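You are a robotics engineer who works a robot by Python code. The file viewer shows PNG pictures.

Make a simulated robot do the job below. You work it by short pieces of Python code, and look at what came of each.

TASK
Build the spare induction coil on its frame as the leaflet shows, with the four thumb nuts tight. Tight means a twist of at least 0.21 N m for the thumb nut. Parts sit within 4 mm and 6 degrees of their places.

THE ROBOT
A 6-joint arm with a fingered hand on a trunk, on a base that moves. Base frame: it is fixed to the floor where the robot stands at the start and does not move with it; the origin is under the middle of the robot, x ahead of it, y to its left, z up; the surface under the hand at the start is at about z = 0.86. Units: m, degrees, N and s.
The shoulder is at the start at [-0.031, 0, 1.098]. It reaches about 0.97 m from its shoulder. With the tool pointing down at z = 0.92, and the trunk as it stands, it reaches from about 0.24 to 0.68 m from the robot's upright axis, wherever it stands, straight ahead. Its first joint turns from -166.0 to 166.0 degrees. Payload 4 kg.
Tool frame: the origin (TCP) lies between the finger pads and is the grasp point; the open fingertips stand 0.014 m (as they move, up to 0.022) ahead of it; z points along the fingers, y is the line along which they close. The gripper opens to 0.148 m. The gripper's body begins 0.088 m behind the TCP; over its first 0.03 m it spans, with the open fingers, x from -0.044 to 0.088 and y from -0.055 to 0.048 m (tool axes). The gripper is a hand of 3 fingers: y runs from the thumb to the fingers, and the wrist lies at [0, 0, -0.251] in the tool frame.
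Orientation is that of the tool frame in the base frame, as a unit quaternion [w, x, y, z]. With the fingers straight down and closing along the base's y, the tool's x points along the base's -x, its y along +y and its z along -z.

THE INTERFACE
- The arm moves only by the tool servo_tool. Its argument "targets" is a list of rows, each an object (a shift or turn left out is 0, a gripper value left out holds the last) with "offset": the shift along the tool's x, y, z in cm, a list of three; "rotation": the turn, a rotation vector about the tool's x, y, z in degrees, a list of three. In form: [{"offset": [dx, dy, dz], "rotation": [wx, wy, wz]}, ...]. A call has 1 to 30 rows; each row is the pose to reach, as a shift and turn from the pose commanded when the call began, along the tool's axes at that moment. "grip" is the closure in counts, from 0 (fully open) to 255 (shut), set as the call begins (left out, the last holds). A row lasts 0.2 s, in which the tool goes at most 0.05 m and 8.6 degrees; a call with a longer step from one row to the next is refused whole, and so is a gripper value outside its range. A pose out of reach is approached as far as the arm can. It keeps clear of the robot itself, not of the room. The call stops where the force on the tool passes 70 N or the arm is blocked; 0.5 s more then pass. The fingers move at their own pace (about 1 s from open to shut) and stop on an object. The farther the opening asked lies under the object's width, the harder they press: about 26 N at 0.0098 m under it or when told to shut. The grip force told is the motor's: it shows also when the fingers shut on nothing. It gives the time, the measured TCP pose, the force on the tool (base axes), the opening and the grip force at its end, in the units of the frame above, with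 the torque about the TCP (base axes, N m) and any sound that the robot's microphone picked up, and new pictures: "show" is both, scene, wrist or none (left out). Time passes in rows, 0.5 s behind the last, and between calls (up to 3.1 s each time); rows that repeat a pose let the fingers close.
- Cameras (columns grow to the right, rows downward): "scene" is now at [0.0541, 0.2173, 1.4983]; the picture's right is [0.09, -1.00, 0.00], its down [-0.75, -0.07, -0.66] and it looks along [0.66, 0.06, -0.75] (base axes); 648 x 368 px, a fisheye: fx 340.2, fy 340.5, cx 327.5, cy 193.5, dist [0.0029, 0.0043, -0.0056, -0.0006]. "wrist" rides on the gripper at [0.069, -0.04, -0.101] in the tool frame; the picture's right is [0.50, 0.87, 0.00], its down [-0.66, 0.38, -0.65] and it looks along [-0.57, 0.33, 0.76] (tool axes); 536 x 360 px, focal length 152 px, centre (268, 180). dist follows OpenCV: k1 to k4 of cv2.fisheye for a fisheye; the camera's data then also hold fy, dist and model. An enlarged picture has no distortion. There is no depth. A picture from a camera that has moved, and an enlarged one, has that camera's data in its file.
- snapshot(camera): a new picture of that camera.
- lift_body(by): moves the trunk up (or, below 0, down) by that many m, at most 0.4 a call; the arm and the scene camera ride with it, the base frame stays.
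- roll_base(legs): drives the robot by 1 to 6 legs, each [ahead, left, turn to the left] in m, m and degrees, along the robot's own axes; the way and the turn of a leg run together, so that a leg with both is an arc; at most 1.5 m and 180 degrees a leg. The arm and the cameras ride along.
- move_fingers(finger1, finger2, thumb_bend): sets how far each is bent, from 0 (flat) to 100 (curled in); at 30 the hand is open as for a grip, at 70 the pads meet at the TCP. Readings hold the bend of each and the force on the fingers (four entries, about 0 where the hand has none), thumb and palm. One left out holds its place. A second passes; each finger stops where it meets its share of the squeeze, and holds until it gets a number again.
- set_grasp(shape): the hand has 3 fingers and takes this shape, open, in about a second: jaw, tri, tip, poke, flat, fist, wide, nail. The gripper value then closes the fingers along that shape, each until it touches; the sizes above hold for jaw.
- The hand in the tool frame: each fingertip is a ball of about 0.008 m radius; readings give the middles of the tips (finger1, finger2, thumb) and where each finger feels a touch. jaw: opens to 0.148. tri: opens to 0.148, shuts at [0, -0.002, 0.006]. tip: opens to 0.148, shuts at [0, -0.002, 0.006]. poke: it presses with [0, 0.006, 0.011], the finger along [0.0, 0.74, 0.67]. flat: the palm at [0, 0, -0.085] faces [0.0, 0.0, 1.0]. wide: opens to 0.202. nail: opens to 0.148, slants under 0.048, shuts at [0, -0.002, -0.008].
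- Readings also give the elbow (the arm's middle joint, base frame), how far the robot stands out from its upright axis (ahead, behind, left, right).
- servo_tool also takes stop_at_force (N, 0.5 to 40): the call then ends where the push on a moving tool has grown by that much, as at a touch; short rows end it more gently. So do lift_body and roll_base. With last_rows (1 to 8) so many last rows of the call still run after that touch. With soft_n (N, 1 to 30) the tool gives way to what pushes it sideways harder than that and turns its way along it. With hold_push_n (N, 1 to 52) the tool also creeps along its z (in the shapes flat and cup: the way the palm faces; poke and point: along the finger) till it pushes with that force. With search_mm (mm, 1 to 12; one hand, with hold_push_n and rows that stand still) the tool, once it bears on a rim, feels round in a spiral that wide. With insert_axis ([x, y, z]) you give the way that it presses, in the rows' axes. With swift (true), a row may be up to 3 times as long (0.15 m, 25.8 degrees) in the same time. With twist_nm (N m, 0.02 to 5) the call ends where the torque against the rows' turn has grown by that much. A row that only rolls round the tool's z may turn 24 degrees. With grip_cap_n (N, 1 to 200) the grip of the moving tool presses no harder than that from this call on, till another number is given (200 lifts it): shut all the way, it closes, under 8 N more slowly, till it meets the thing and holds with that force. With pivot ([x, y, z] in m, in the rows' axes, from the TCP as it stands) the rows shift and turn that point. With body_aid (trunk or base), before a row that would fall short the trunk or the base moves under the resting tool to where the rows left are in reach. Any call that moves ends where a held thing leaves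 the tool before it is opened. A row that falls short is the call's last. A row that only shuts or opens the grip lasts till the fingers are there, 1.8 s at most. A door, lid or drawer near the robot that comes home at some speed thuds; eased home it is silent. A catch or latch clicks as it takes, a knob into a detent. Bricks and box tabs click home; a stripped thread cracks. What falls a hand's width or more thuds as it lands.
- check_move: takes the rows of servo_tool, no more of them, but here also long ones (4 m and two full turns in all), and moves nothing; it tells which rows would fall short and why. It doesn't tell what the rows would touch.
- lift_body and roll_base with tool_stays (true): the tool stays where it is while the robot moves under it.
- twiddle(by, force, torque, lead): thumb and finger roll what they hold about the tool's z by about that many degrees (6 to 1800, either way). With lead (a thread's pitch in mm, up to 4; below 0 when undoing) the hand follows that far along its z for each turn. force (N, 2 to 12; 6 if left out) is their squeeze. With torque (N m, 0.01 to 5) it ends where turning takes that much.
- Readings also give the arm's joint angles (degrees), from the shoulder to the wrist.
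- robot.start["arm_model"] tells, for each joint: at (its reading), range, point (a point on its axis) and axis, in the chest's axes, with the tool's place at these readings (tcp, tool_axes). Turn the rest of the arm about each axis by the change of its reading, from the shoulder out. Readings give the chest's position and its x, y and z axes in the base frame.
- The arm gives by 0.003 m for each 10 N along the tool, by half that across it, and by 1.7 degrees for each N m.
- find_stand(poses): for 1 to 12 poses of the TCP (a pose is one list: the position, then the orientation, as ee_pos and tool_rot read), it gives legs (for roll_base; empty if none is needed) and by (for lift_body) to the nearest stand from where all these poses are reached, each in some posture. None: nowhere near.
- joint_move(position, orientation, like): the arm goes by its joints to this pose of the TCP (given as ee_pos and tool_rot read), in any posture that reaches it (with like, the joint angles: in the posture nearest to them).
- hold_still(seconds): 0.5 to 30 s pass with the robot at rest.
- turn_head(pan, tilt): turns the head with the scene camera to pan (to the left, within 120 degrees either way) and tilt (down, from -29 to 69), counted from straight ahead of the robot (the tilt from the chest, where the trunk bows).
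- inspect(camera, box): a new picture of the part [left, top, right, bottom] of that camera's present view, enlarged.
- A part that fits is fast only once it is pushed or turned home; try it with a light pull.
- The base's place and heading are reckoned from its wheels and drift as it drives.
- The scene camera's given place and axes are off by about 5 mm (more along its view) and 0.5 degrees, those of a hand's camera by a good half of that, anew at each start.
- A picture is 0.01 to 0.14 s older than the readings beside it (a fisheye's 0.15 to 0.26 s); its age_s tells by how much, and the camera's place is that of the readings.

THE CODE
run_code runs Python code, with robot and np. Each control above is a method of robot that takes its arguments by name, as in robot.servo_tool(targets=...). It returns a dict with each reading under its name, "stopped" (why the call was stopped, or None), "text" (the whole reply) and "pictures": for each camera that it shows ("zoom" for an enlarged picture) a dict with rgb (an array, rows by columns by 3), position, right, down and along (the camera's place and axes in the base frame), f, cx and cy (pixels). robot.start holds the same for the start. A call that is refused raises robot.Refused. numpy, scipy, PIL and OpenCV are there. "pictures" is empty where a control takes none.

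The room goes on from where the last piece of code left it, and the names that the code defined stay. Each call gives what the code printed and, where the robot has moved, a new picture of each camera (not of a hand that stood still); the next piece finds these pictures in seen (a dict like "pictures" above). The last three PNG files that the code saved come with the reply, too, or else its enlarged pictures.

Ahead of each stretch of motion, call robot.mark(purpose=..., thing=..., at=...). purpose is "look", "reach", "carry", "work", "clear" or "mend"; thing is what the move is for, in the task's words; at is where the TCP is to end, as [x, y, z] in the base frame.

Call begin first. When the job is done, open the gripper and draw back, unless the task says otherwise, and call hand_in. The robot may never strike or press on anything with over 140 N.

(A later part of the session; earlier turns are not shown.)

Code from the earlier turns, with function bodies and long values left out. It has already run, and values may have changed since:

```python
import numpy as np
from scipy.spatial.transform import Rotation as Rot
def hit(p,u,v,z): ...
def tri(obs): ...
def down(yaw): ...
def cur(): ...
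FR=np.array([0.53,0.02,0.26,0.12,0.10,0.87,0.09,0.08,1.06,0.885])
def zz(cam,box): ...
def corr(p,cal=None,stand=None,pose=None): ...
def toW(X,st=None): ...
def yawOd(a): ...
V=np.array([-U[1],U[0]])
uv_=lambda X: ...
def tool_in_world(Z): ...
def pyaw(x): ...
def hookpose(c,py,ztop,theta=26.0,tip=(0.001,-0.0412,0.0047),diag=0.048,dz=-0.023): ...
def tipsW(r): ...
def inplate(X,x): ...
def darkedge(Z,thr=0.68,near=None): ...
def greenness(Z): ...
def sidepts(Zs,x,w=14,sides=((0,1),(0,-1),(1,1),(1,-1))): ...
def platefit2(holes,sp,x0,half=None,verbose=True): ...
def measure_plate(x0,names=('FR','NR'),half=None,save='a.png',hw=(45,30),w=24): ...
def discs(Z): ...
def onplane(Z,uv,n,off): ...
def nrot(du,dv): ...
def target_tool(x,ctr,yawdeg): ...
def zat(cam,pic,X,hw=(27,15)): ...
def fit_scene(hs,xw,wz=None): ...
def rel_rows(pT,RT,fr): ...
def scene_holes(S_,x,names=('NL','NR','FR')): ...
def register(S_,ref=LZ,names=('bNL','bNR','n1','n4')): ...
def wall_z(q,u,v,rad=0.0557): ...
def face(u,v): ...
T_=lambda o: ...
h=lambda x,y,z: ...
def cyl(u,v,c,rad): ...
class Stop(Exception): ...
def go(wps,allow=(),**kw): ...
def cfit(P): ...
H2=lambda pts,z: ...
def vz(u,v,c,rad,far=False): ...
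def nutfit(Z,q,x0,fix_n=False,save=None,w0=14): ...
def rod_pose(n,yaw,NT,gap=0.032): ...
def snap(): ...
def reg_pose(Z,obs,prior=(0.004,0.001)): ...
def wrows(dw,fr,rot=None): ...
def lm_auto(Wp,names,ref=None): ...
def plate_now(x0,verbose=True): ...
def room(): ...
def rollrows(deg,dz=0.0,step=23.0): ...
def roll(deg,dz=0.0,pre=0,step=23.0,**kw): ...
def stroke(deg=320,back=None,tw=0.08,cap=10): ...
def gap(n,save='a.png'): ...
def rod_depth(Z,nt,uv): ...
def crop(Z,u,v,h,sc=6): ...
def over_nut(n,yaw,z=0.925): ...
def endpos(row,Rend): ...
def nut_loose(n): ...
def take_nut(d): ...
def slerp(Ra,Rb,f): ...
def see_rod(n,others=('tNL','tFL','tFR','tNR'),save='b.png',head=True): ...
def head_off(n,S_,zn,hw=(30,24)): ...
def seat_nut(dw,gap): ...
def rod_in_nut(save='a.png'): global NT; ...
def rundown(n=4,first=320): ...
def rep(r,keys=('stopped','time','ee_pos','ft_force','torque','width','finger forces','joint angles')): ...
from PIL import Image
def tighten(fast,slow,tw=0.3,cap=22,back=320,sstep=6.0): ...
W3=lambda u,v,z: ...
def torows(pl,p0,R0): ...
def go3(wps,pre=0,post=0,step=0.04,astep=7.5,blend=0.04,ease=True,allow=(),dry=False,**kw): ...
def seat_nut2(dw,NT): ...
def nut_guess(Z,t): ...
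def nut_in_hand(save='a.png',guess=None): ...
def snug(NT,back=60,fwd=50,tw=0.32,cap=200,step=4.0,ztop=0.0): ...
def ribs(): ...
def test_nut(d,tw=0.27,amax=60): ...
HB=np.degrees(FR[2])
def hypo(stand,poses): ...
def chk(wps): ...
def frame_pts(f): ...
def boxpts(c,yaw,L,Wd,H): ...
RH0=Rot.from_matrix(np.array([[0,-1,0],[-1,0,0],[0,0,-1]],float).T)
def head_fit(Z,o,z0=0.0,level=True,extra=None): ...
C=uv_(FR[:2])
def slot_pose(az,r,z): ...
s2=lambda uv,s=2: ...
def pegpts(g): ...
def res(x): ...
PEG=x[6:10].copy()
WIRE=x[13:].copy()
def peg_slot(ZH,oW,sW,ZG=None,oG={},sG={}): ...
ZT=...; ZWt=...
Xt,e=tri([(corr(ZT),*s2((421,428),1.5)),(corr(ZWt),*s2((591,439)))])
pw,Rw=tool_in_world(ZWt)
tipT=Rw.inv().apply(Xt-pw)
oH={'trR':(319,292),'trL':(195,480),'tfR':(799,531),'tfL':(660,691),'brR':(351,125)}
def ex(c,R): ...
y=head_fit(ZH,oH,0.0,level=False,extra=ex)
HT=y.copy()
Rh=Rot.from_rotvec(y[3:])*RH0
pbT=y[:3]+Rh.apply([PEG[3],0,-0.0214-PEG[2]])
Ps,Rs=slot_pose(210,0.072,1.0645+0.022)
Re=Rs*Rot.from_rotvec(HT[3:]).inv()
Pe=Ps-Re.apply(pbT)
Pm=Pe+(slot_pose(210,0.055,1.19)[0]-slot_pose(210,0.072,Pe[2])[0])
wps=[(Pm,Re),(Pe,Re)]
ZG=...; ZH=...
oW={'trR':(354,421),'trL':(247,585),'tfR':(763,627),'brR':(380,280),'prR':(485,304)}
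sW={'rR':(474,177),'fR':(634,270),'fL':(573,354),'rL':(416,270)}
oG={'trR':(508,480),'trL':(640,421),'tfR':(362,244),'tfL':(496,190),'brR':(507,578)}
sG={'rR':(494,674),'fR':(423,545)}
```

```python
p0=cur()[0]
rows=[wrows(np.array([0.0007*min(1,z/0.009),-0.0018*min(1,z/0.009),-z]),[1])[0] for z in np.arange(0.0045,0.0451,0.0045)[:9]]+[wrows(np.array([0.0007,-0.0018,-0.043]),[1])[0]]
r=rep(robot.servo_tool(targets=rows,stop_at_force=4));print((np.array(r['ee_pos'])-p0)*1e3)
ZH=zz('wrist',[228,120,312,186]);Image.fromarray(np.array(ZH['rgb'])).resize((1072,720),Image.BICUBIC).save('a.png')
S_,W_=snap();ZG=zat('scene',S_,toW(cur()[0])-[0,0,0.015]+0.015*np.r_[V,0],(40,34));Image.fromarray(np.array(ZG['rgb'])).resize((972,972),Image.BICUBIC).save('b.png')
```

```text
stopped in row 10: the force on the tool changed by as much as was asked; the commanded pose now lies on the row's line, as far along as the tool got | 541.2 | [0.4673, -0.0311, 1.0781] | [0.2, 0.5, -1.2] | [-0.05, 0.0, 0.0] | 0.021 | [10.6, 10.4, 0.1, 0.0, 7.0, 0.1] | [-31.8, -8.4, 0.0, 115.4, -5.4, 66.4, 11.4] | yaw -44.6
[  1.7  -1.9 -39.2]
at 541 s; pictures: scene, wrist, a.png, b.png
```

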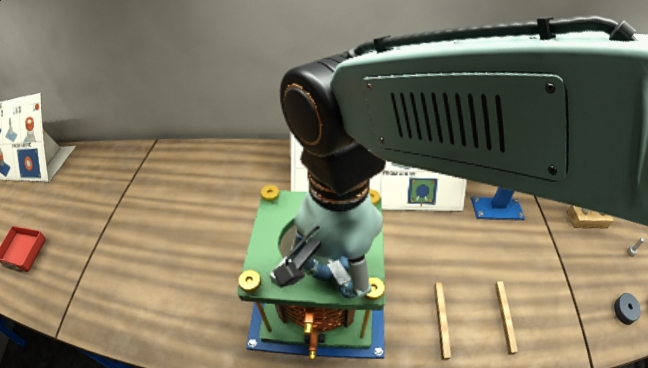

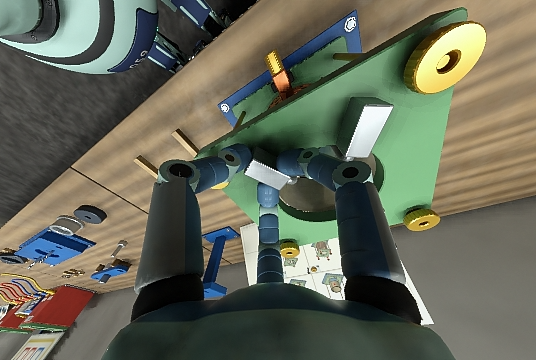

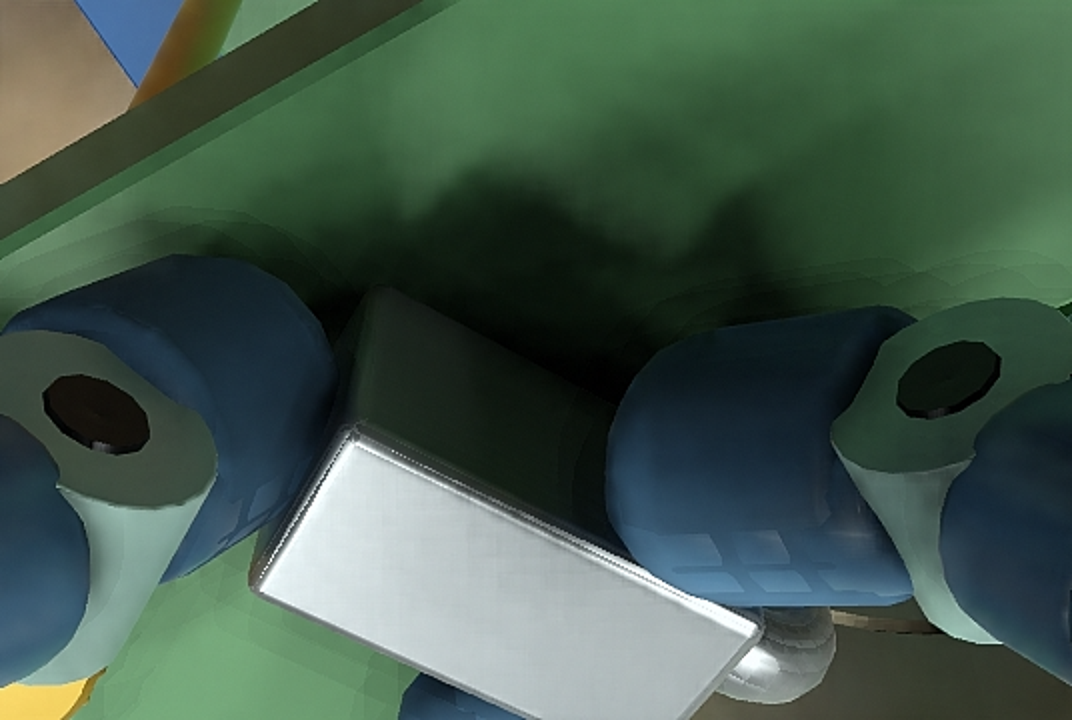

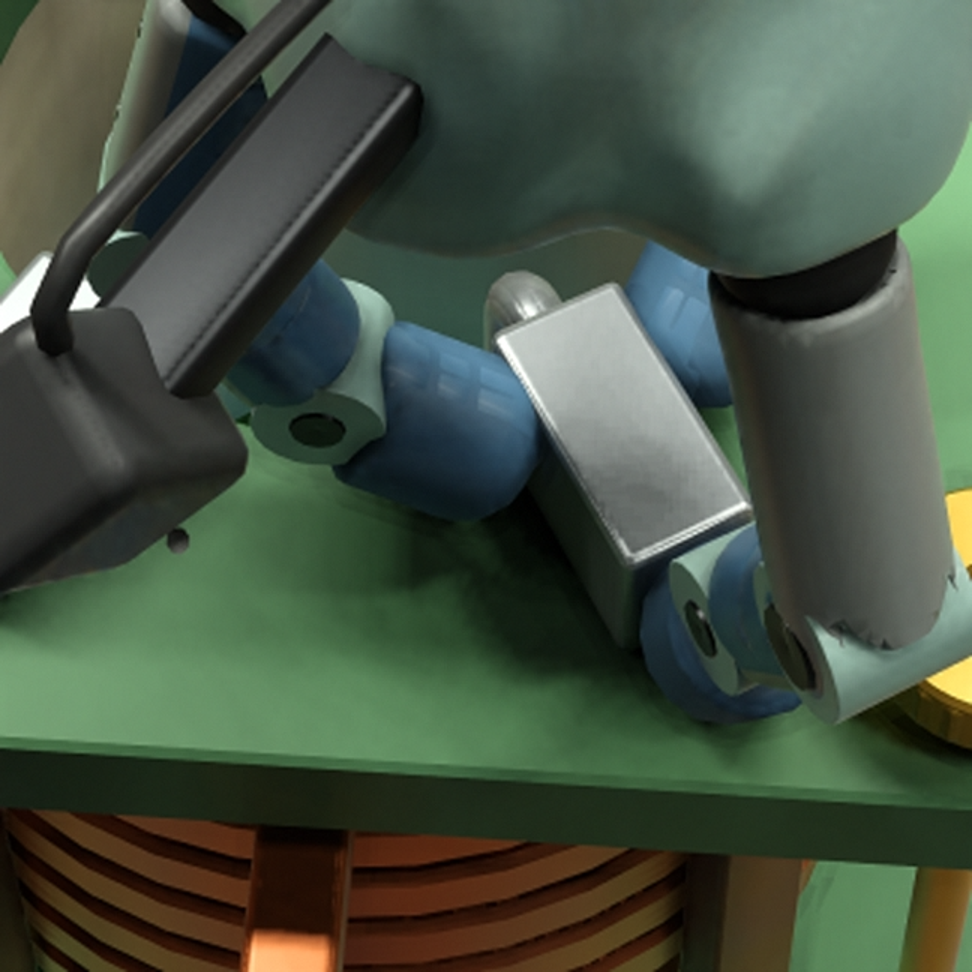

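```python
p,R=cur()
Pend=W3(0.50,-0.40,1.22)
robot.mark(purpose='clear',thing='probe',at=[float(x) for x in Pend])
r=rep(robot.move_fingers(finger1=62.5,finger2=62.5,thumb_bend=57))
print(r['bend'],r['fingertips'],r['touch'])
if max(r['finger forces'])<0.6:
    r=rep(robot.servo_tool(targets=[wrows(np.array([0,0,z]),[1])[0] for z in (0.008,0.025,0.045)]))
    ZH=zz('wrist',[210,60,380,190]);Image.fromarray(np.array(ZH['rgb'])).resize((1072,720),Image.BICUBIC).save('a.png')
```

```text
None | 542.4 | [0.4673, -0.0315, 1.0776] | [-0.3, -1.0, -0.3] | [0.02, 0.01, 0.01] | 0.0348 | [0.0, 0.0, 0.0, 0.0, 0.0, 0.0] | [-32.1, -8.2, 0.0, 115.3, -5.8, 66.7, 11.9] | yaw -44.4 | mean force: [0.23, 0.09, -0.66]
Traceback (most recent call last):
  File "code246", line 5, in <module>
    print(r['bend'],r['fingertips'],r['touch'])
                                    ~^^^^^^^^^
KeyError: 'touch'
at 542 s; pictures: scene, wrist
```

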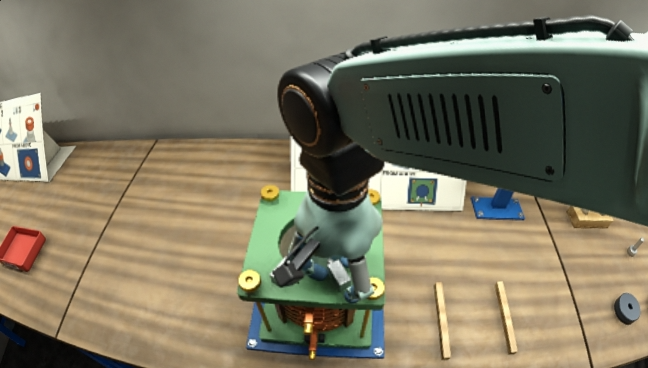

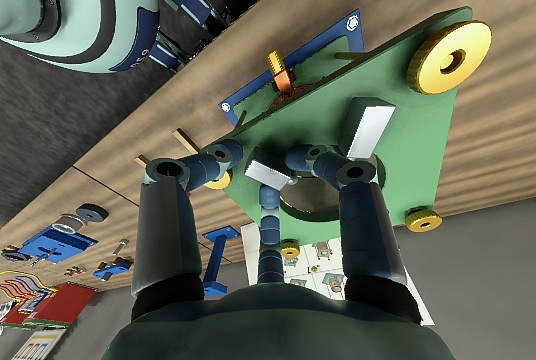

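```python
print(r['bend'],r['fingertips'])
r=rep(robot.servo_tool(targets=[wrows(np.array([0,0,z]),[1])[0] for z in (0.008,0.025,0.05,0.07)]))
ZH=zz('wrist',[200,50,380,190]);Image.fromarray(np.array(ZH['rgb'])).resize((1072,720),Image.BICUBIC).save('a.png')
```

```text
[62.0, 62.0, 56.0] [[0.0197, 0.0123, 0.0053], [-0.0201, 0.0102, 0.0059], [0.0002, -0.034, 0.0058]]
None | 543.6 | [0.4658, -0.0309, 1.1493] | [-0.1, -0.7, 0.7] | [0.0, -0.03, 0.01] | 0.0349 | [0.0, 0.0, 0.0, 0.0, 0.0, 0.1] | [-33.3, -10.7, 0.0, 106.2, -5.6, 78.3, 11.8] | yaw -44.3
at 544 s; pictures: scene, wrist, a.png
```

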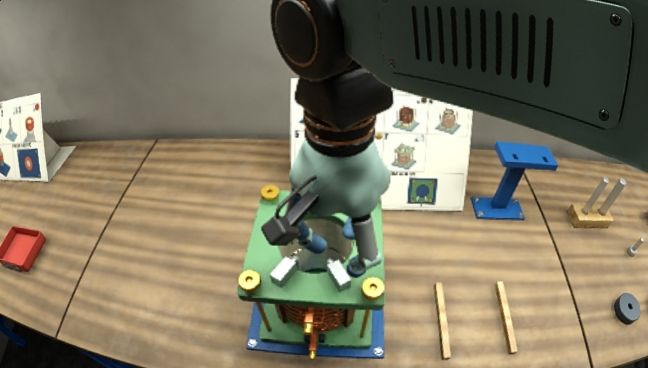

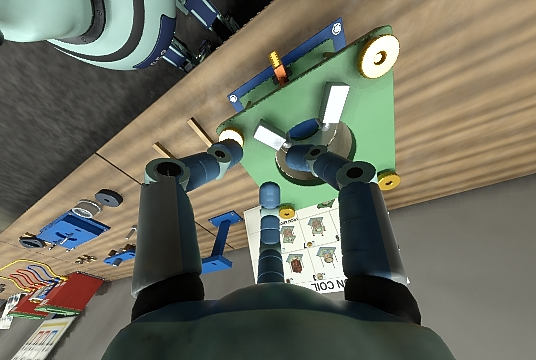

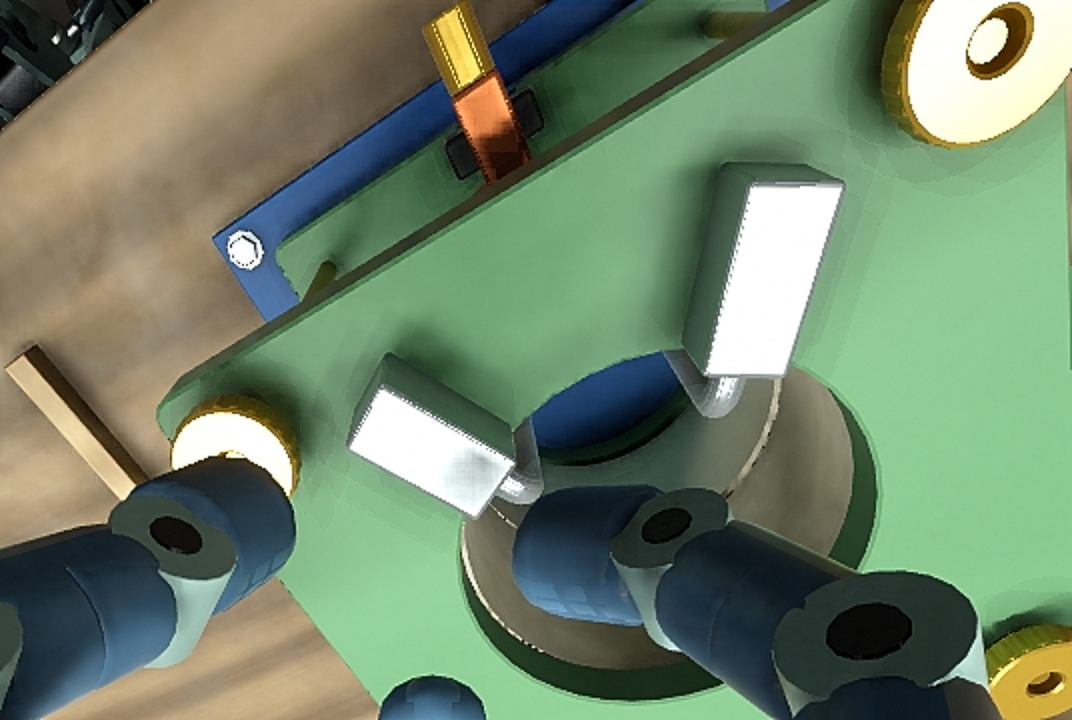

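```python
q=corr(ZH)
for nm_,cs in (('left',[(749,181),(846,183),(783,379),(701,376)]),('right',[(381,384),(346,446),(475,519),(516,465)])):
    Pp=np.array([uv_(hit(q,*s2(c),1.0858))[:2]-C[:2] for c in cs]);c=Pp.mean(0);ax=Pp[:2].mean(0)-Pp[2:].mean(0)
    print(nm_,'centre r',np.linalg.norm(c).round(4),'az',np.degrees(np.arctan2(c[1],c[0])).round(1),'axis',np.degrees(np.arctan2(ax[1],ax[0])).round(1),'len',np.linalg.norm(ax).round(4))
p,R=cur();Rend=down(yawOd(HB+270))
wps=[(p+[0.005,-0.02,0.04],R),(Pend,Rend)]
if go3(wps,post=1,dry=True):
    go3(wps,post=1,grip=0)
    S_,W_=snap()
    ZF=zz('scene',[225,175,400,365]);Image.fromarray(np.array(ZF['rgb'])).resize((1100,1100),Image.BICUBIC).save('a.png')
    ZL=zat('scene',S_,np.r_[FR[:2],1.07],(50,45));Image.fromarray(np.array(ZL['rgb'])).resize((1100,1100),Image.BICUBIC).save('b.png')
    ZK=zat('wrist',W_,np.r_[FR[:2],0.99],(90,70));Image.fromarray(np.array(ZK['rgb'])).resize((1072,720),Image.BICUBIC).save('c.png')
```

```text
left centre r 0.0734 az 149.4 axis 149.6 len 0.0354
right centre r 0.0741 az -149.4 axis -150.3 len 0.0353
trim [-0.7  0.4 -0.1] rows 9
every row is in reach
fingertips at the last pose, as now bent (base frame): [[0.592, -0.236, 1.214], [0.602, -0.275, 1.214], [0.553, -0.267, 1.214]]
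trim [-0.7  0.4 -0.1] rows 9
None | 545.8 | [0.5844, -0.256, 1.2195] | [-0.5, 0.0, -0.1] | [-0.03, -0.02, 0.0] | 0.1469 | [0.0, 0.1, 0.0, 0.0, 0.1, 0.0] | [18.3, -14.8, 0.0, 97.5, 3.4, 88.2, -9.8] | yaw -75.2
at 546 s; pictures: scene, wrist, a.png, b.png, c.png
```

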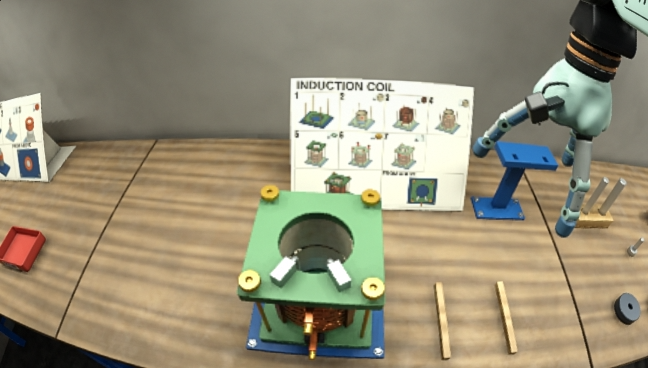

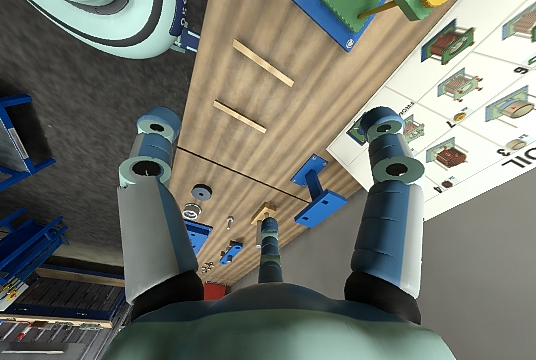

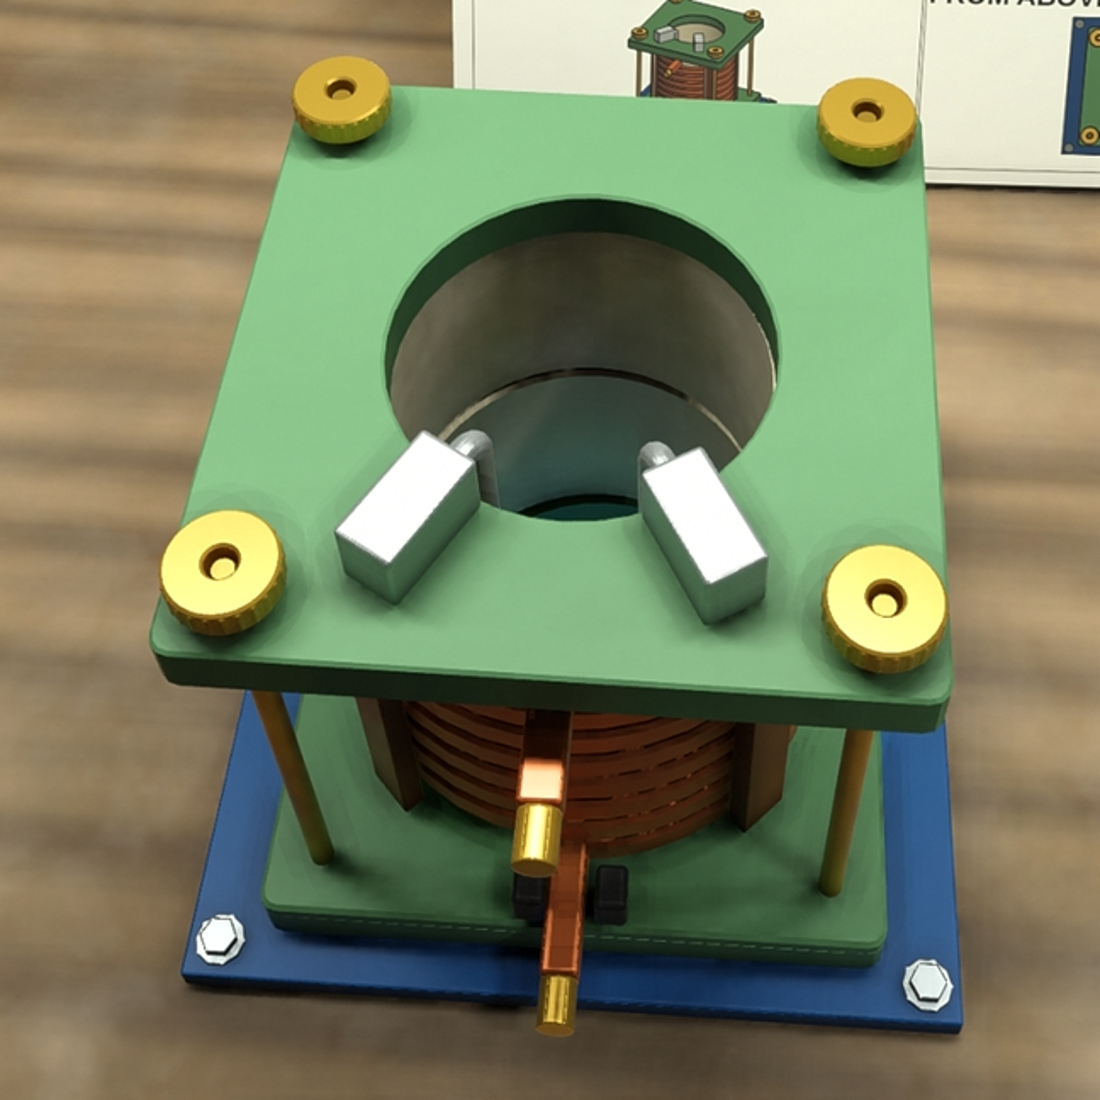

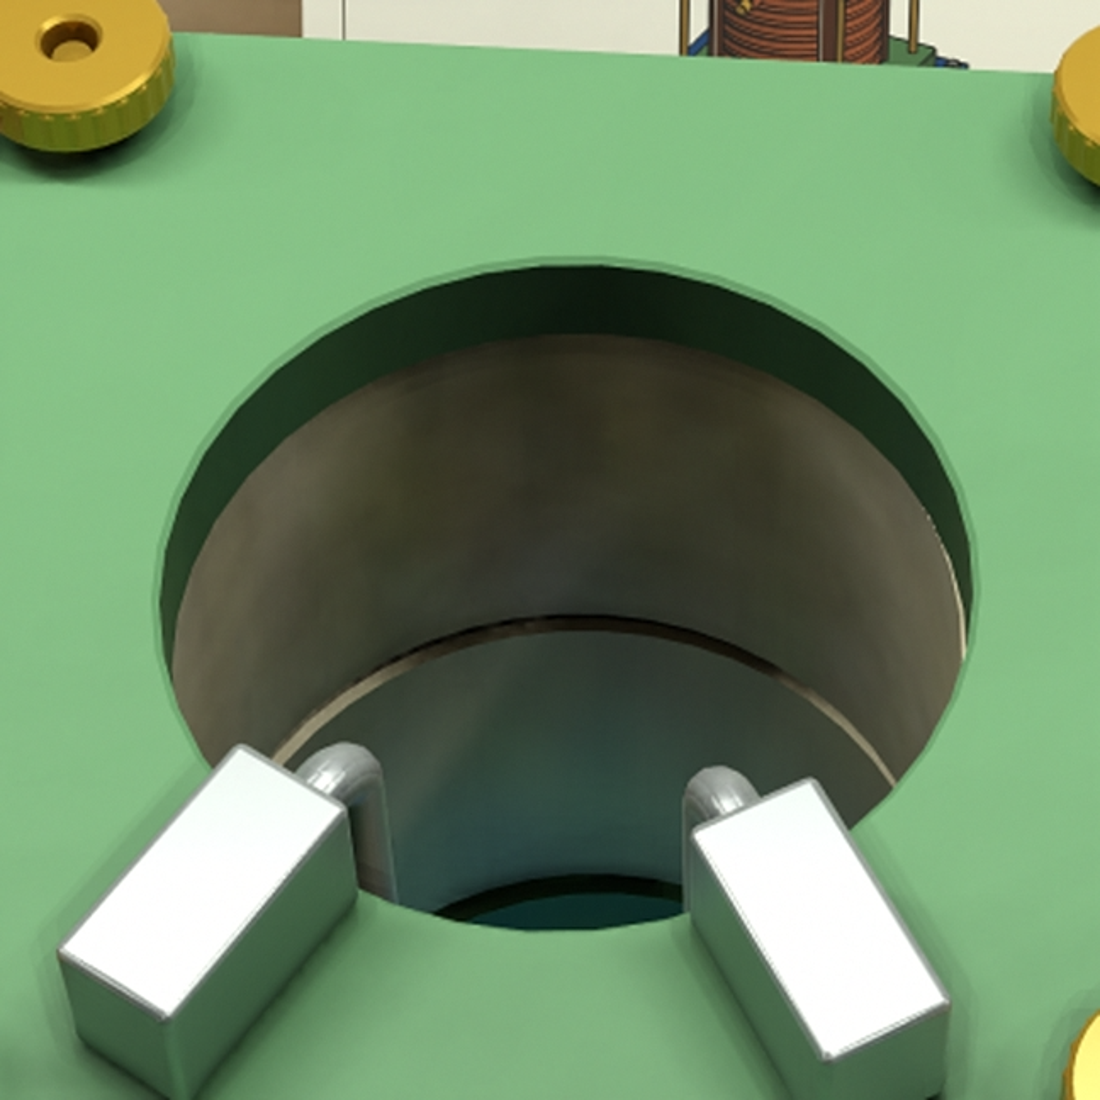

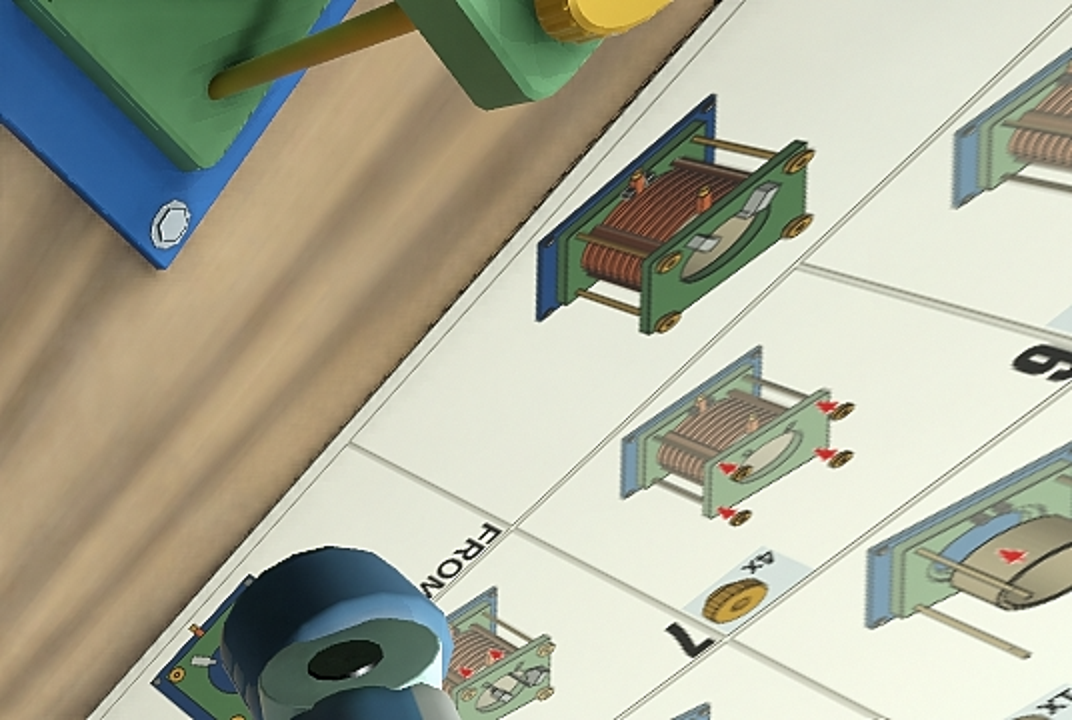

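Request:
hand_in()

```text
Handed in.
```

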